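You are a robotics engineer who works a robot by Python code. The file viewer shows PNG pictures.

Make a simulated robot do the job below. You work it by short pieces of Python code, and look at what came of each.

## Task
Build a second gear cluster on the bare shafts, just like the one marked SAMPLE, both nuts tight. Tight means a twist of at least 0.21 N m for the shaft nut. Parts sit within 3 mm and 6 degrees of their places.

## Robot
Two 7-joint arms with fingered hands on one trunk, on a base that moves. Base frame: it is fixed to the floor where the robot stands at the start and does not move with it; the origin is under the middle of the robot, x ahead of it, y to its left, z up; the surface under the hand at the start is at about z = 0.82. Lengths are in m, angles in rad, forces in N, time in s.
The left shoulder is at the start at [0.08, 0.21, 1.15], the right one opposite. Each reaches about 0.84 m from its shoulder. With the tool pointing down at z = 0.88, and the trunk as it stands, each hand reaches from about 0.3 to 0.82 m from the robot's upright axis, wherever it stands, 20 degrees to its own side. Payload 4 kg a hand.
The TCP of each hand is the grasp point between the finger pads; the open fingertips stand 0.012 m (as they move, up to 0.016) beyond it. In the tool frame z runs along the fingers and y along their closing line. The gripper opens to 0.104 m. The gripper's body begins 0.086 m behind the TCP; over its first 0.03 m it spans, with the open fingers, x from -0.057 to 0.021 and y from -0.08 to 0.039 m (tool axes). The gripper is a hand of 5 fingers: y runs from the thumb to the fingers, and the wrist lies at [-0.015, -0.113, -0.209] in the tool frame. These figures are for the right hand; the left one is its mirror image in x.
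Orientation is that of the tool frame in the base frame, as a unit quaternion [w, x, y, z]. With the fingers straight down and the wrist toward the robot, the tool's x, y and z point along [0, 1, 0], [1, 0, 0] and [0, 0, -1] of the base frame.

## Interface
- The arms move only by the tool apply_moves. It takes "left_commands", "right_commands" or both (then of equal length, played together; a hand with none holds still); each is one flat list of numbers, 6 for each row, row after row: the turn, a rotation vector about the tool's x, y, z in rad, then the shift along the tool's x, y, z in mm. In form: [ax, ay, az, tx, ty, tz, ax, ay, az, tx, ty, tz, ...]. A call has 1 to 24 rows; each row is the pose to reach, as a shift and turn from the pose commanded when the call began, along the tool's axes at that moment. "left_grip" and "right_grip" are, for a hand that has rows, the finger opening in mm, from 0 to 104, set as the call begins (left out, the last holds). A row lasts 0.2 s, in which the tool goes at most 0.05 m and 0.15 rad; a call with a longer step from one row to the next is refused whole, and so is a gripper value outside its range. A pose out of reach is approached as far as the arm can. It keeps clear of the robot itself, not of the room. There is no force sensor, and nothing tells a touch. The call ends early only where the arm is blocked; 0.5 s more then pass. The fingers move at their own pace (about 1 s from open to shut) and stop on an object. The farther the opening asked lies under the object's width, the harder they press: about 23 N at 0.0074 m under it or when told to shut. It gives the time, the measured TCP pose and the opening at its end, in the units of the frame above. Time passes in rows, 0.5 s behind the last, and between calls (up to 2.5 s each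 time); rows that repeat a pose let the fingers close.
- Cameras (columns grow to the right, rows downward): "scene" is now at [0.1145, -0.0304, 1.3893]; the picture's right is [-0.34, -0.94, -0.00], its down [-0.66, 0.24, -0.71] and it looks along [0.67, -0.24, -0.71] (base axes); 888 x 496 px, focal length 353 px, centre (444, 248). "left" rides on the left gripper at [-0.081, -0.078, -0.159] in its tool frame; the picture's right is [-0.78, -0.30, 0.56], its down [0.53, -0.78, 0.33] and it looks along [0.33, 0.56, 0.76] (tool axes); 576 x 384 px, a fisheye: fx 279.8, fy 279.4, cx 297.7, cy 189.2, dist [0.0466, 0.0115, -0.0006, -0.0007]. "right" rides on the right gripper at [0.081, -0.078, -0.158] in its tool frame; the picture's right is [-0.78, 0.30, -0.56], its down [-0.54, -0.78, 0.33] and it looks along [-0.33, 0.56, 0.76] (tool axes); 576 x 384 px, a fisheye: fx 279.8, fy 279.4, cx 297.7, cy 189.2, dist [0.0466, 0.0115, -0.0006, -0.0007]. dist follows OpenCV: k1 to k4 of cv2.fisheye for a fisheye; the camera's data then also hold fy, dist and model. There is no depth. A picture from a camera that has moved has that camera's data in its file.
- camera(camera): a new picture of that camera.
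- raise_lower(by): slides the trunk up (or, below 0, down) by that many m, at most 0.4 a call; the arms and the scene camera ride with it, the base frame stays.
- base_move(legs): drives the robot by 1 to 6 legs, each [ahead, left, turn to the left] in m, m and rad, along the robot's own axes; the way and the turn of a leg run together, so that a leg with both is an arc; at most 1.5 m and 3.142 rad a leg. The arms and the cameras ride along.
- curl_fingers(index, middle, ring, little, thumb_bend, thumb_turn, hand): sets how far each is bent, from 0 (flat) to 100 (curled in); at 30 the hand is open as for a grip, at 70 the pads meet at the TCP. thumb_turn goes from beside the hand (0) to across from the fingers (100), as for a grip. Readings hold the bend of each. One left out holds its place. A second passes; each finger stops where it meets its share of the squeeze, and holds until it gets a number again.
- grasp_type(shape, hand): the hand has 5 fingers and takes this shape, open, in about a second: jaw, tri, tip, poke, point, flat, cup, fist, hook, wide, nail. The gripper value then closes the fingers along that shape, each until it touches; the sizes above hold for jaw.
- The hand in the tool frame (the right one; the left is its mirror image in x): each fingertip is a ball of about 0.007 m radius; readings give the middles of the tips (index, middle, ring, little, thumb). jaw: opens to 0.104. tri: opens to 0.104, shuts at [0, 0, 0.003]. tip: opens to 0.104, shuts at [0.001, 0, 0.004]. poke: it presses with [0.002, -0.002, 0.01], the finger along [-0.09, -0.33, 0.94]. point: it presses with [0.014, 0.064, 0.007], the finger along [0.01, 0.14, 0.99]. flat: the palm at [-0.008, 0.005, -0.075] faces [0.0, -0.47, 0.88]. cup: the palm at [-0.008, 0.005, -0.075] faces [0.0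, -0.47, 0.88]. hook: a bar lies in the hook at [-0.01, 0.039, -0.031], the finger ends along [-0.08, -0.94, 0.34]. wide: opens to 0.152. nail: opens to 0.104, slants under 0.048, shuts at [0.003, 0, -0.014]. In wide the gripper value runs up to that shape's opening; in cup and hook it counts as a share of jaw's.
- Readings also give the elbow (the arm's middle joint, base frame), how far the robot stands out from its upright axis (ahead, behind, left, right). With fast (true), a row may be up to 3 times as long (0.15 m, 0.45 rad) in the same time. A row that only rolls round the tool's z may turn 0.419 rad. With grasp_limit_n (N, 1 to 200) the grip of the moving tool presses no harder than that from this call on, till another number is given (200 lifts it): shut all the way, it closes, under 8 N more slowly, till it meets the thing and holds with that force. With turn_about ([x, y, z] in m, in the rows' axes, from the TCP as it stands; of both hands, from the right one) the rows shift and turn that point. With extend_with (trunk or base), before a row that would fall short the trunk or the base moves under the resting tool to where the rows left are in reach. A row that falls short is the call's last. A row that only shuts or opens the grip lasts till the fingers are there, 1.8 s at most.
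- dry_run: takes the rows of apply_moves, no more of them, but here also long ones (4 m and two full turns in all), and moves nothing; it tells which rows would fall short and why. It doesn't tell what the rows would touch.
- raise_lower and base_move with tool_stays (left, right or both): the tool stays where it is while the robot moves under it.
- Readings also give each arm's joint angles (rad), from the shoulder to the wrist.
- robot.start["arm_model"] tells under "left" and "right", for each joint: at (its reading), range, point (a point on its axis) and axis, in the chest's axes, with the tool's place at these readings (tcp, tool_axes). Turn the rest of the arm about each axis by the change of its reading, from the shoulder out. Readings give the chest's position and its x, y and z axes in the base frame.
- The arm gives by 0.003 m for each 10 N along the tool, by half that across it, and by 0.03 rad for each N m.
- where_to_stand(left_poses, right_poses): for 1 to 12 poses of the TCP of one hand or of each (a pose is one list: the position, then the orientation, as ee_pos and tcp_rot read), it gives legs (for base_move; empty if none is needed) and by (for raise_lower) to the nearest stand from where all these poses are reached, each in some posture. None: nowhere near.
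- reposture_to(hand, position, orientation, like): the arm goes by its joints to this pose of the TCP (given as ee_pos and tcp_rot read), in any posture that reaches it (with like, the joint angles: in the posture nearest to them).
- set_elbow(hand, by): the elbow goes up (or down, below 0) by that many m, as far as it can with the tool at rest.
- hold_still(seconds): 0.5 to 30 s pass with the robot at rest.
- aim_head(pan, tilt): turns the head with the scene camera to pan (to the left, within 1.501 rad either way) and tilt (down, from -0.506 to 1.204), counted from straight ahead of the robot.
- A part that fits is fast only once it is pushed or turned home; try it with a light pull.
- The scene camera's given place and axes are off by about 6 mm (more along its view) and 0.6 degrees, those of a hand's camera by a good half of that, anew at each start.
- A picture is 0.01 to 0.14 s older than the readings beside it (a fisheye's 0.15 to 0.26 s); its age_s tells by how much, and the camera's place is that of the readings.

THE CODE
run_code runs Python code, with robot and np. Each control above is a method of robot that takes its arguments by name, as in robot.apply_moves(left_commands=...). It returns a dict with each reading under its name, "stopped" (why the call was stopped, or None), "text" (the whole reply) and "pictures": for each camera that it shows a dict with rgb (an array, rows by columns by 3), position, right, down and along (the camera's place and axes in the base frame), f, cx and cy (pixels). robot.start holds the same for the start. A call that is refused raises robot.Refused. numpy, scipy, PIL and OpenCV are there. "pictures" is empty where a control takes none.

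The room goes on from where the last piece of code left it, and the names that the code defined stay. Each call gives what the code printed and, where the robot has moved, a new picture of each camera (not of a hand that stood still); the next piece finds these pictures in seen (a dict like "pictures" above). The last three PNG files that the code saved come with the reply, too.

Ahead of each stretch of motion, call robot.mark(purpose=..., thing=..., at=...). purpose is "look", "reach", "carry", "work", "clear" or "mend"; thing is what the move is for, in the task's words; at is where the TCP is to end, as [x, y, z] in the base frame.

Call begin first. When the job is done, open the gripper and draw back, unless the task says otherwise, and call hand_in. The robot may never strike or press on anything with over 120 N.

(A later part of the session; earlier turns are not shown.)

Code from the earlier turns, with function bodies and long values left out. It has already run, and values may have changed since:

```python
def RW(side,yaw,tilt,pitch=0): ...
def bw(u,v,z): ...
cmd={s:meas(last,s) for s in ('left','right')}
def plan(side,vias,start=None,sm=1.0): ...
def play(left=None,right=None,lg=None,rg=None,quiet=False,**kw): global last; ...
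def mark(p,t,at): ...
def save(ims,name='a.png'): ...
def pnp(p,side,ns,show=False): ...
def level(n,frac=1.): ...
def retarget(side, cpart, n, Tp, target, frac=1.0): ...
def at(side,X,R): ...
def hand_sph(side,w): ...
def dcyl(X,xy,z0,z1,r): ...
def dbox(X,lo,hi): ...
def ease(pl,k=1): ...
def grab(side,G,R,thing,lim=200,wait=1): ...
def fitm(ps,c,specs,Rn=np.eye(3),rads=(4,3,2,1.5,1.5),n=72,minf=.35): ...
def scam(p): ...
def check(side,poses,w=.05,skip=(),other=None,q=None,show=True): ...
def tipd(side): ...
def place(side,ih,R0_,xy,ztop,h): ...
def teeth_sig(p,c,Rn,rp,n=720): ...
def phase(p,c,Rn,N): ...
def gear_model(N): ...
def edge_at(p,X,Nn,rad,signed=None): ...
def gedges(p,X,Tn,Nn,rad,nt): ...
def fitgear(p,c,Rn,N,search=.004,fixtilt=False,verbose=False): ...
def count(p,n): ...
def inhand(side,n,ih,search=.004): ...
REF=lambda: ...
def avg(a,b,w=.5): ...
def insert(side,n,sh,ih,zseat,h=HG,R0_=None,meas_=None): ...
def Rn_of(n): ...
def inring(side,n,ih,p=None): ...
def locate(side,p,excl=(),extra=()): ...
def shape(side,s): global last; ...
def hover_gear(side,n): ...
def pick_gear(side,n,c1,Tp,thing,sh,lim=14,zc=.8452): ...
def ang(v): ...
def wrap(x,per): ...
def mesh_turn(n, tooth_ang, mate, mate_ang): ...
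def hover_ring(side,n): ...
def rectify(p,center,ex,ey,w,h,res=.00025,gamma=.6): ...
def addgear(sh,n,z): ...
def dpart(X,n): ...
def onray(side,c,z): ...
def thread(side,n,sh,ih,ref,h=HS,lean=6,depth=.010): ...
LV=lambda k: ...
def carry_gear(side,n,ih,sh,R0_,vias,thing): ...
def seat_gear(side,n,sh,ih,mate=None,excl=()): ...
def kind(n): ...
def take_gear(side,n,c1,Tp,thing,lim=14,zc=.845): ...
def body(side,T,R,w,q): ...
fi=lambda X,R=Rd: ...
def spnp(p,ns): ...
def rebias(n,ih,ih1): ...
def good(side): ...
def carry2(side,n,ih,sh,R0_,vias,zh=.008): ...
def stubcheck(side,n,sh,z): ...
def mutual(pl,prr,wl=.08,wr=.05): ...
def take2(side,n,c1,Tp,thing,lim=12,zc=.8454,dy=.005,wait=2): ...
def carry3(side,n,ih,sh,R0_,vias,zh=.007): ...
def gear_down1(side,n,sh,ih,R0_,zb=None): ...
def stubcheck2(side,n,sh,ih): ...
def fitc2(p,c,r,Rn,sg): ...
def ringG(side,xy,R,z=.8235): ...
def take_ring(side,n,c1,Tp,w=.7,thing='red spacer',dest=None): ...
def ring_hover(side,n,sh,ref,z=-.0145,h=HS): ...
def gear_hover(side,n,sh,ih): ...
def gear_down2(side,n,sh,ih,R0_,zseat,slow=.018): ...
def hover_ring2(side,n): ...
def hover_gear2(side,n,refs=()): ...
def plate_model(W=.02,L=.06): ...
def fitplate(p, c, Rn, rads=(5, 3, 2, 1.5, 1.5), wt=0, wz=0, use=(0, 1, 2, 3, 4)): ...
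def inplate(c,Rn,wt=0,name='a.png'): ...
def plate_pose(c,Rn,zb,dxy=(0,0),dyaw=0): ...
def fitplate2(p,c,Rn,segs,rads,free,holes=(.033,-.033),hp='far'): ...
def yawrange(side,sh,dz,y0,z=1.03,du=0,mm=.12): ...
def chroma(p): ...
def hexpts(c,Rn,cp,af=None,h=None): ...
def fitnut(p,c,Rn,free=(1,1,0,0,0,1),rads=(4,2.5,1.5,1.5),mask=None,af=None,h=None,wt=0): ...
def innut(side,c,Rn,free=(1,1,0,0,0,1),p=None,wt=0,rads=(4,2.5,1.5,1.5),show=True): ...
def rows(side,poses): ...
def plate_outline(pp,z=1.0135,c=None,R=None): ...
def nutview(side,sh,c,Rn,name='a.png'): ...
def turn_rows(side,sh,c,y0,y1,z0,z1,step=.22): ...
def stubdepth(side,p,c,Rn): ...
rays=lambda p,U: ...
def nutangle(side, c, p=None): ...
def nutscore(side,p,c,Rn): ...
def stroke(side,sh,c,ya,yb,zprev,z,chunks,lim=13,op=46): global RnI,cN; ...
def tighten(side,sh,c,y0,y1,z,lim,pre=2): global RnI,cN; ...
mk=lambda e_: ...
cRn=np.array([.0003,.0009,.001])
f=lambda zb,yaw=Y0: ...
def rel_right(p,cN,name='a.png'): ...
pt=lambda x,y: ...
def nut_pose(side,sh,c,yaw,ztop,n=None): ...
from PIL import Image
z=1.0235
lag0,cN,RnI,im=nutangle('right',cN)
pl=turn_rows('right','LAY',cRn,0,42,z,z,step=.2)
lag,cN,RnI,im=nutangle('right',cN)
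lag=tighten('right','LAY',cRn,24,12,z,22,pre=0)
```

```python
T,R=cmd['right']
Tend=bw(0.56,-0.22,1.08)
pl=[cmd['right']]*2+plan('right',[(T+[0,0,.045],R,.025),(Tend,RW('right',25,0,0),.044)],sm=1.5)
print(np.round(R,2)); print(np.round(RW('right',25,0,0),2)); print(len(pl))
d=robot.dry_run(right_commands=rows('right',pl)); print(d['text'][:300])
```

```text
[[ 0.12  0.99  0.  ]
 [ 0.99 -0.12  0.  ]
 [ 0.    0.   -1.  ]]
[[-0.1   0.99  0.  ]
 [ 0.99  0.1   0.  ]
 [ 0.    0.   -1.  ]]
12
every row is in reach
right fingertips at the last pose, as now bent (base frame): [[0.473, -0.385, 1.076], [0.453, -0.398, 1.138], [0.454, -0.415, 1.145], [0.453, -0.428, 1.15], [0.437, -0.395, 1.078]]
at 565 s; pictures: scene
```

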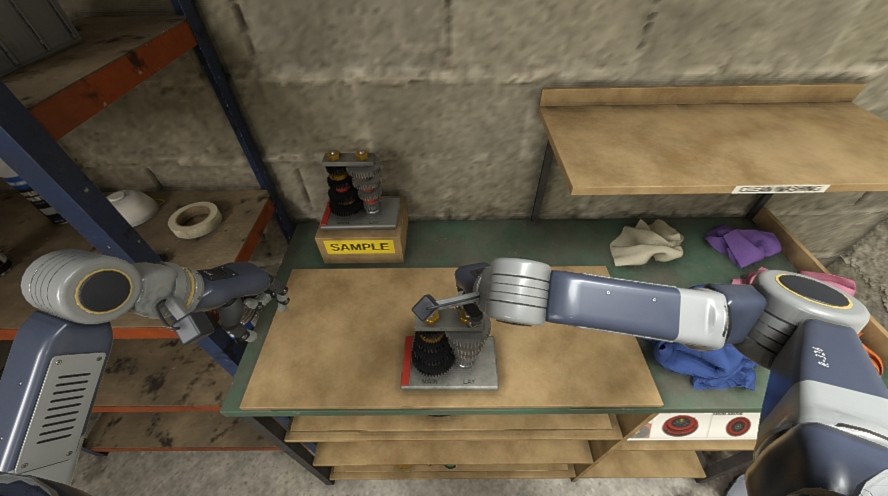

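```python
pl=[cmd['right']]*3+plan('right',[(T+[0,0,.045],R,.025),(Tend,RW('right',25,0,0),.044)],sm=1.5)
mark('clear','LAY shaft nut',Tend)
r=play(right=pl,rg=70)
p=robot.camera(camera='scene')['pictures']['scene']; im=Image.fromarray(p['rgb'])
a=im.crop((305,135,425,255)).resize((840,840),Image.LANCZOS); b=im.crop((390,285,510,405)).resize((840,840),Image.LANCZOS)
o=Image.new('RGB',(1680,840)); o.paste(a,(0,0)); o.paste(b,(840,0)); o.save('/tmp/final.png')
for c in ('left','right'):
    p=robot.camera(camera=c)['pictures'][c]
    Image.fromarray(p['rgb']).resize((1440,960),Image.LANCZOS).save(f'/tmp/fin_{c}.png')
```

```text
right t 569.7 pos [ 0.4544 -0.3898  1.0763] d_mm [-2.8  1.3 -3.7] drot [-0.09  0.08  0.1 ] grip 0.0696 
  tips [-0.0005, 0.0424, 0.0042] [0.0003, -0.0427, 0.0022] q [1.585, 1.365, -1.522, 2.079, 1.381, -1.068, 0.049] elbow(b) [ 0.2042 -0.4322  1.2435] chest z 1.3042
at 570 s; pictures: scene, right, final.png, fin_left.png, fin_right.png
```

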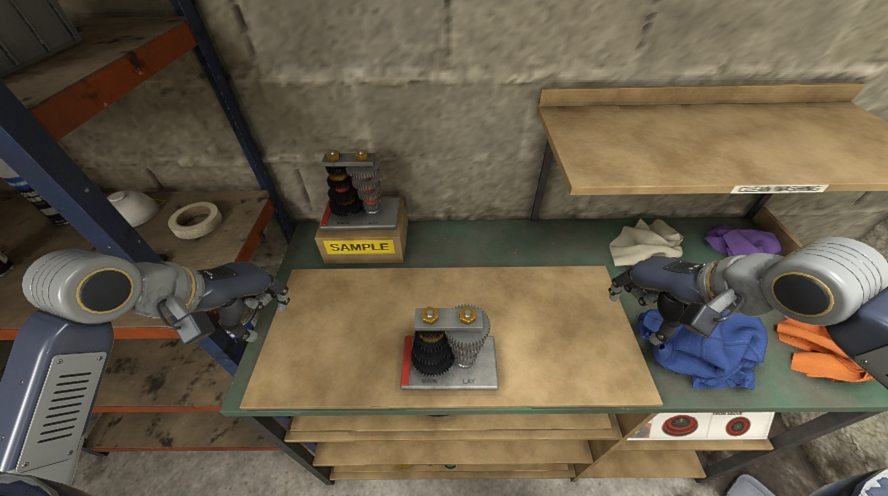

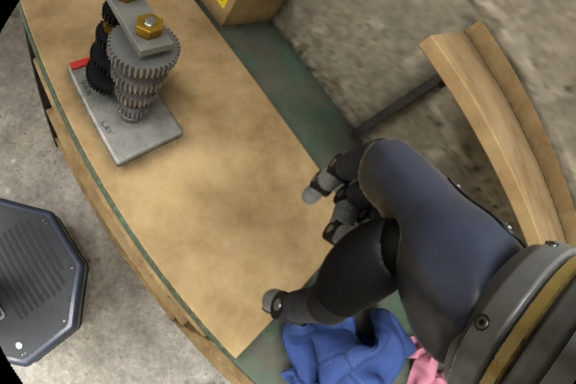

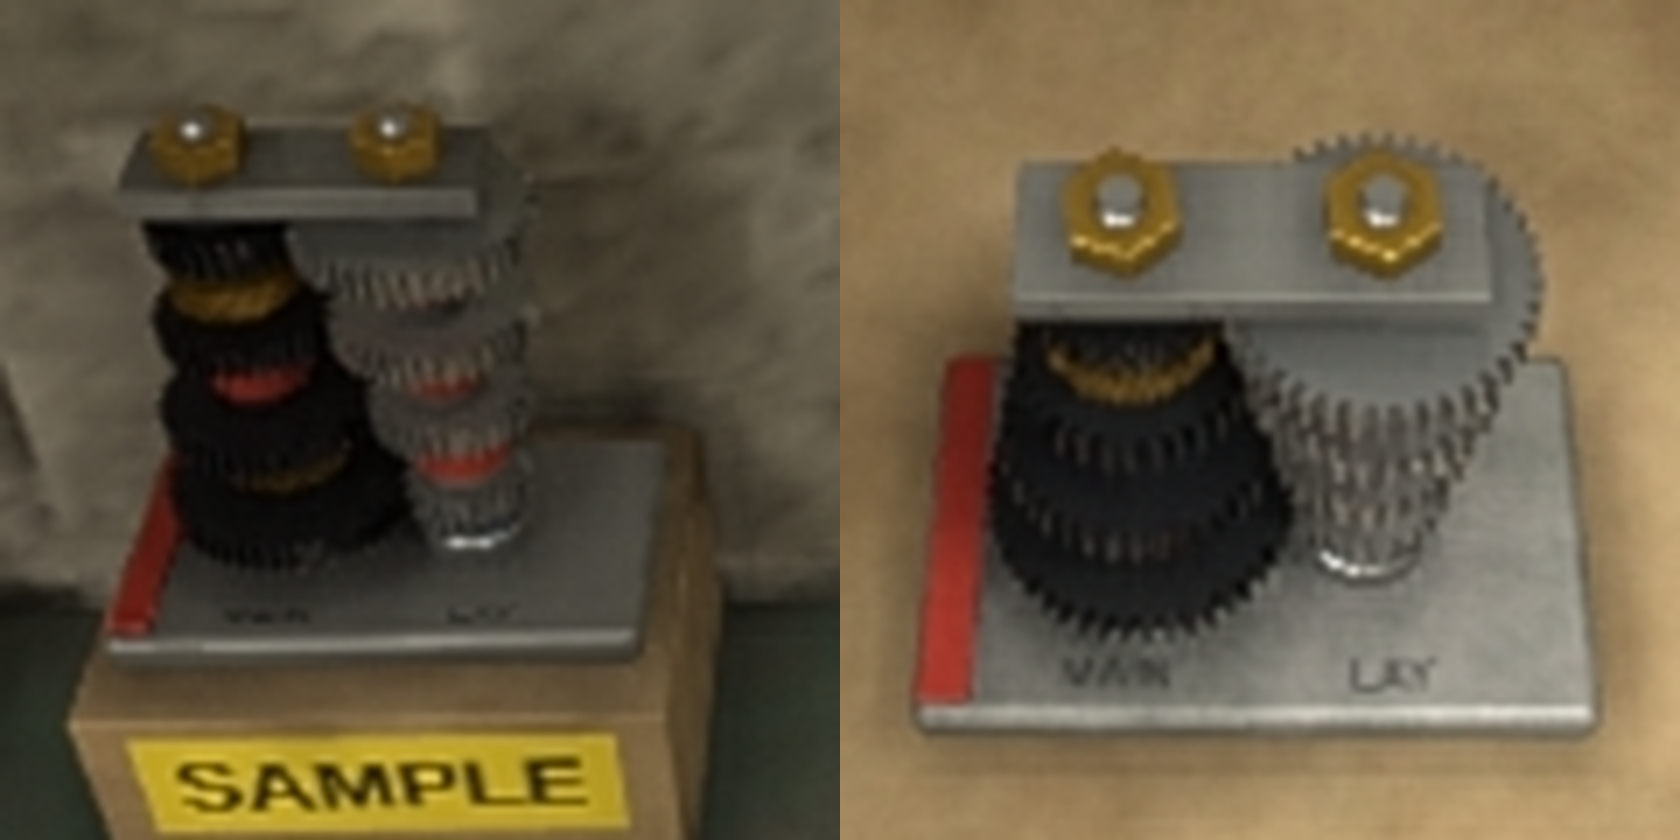

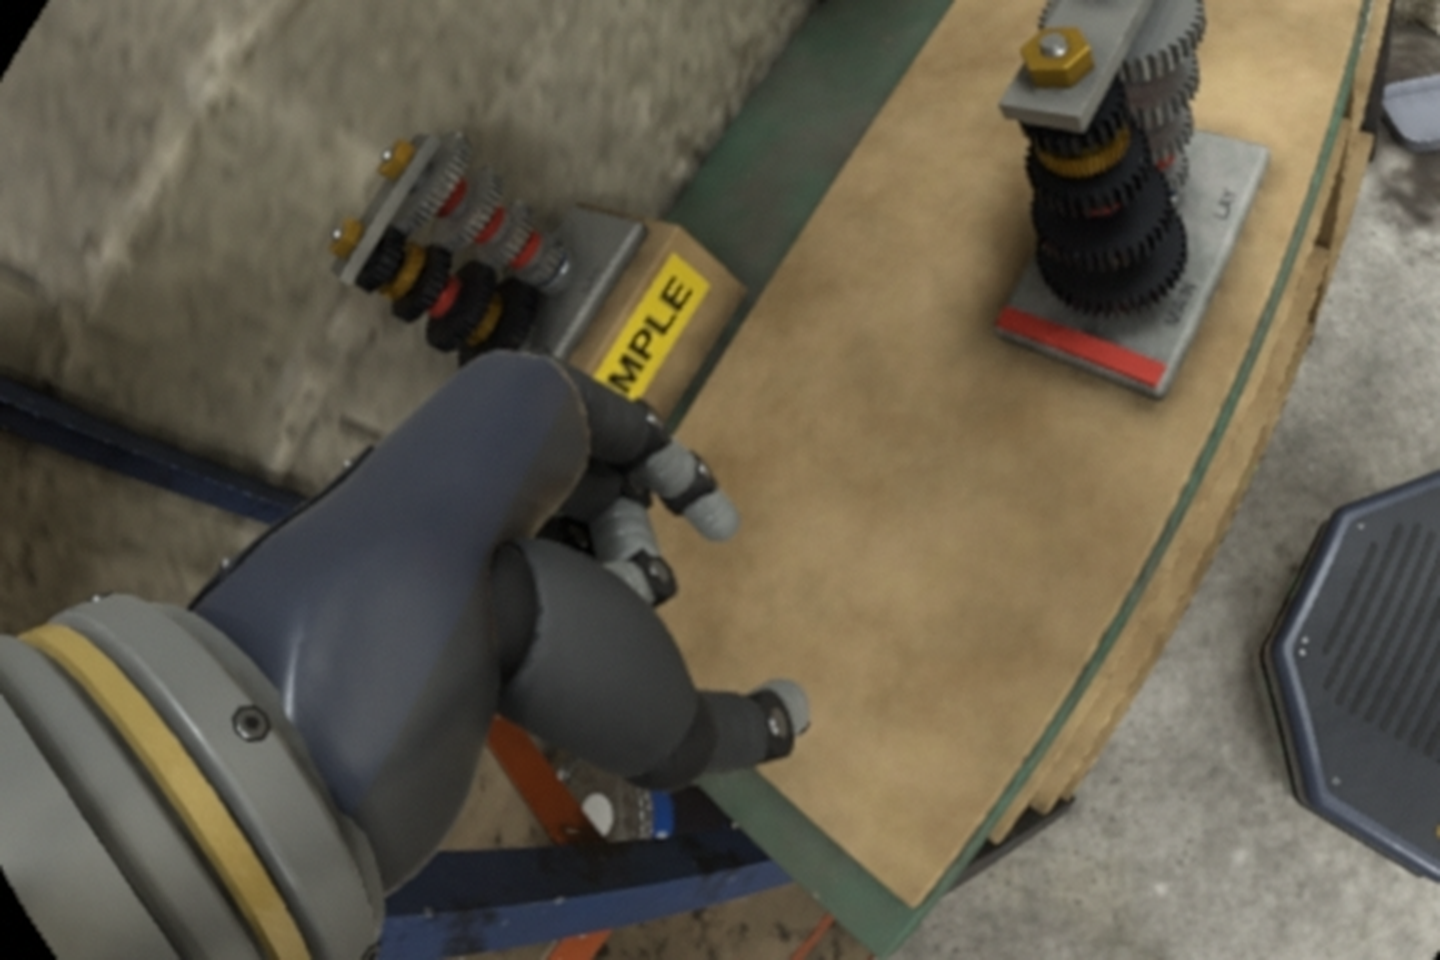

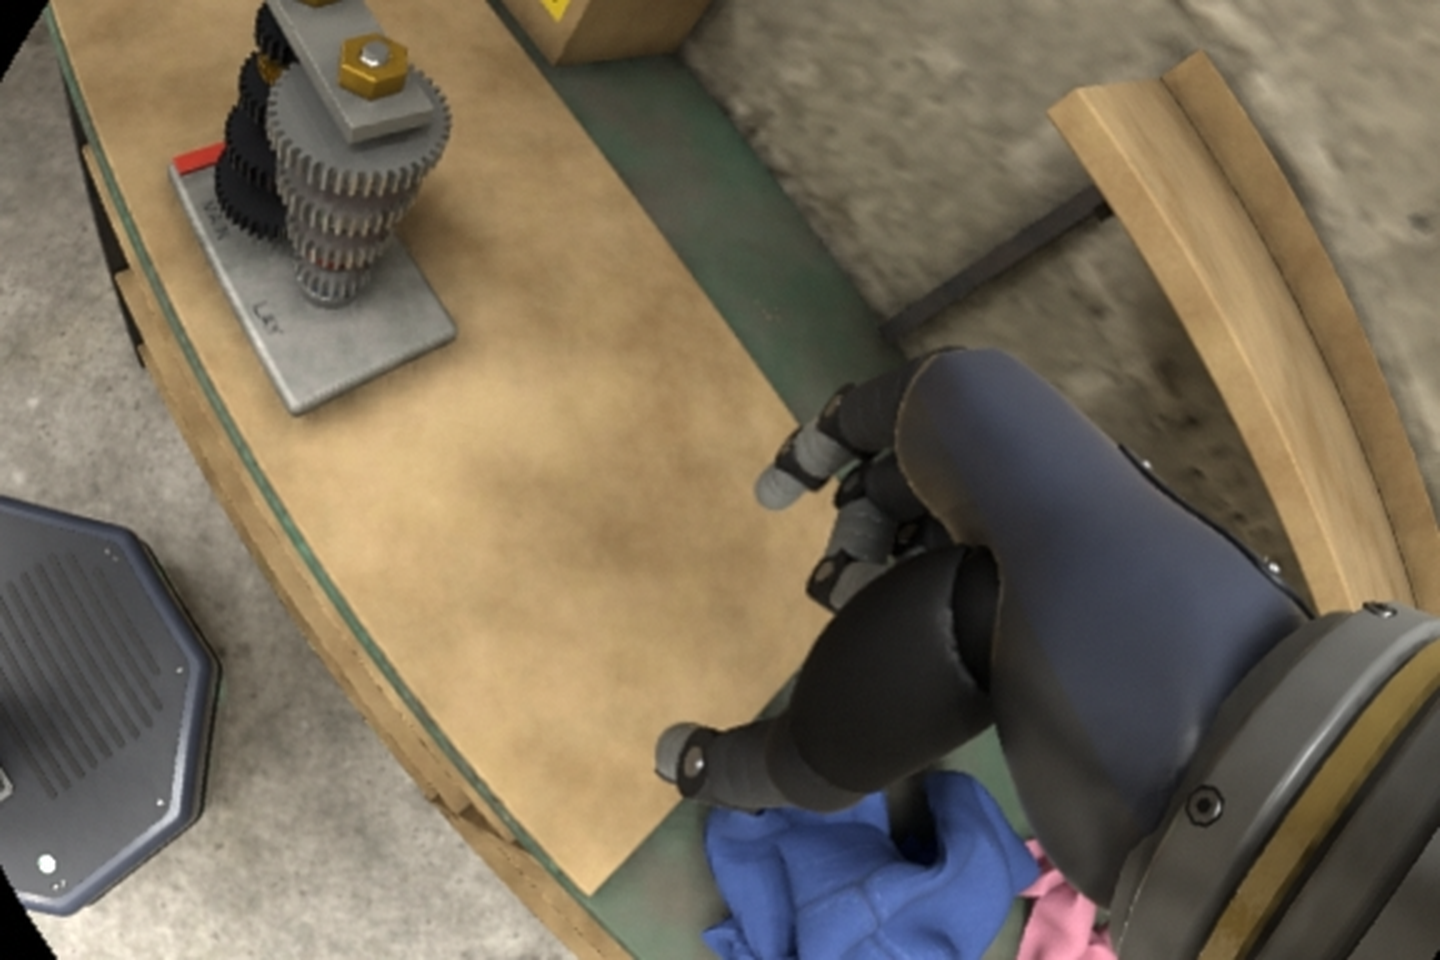

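Request:
hand_in()

```text
Handed in.
```

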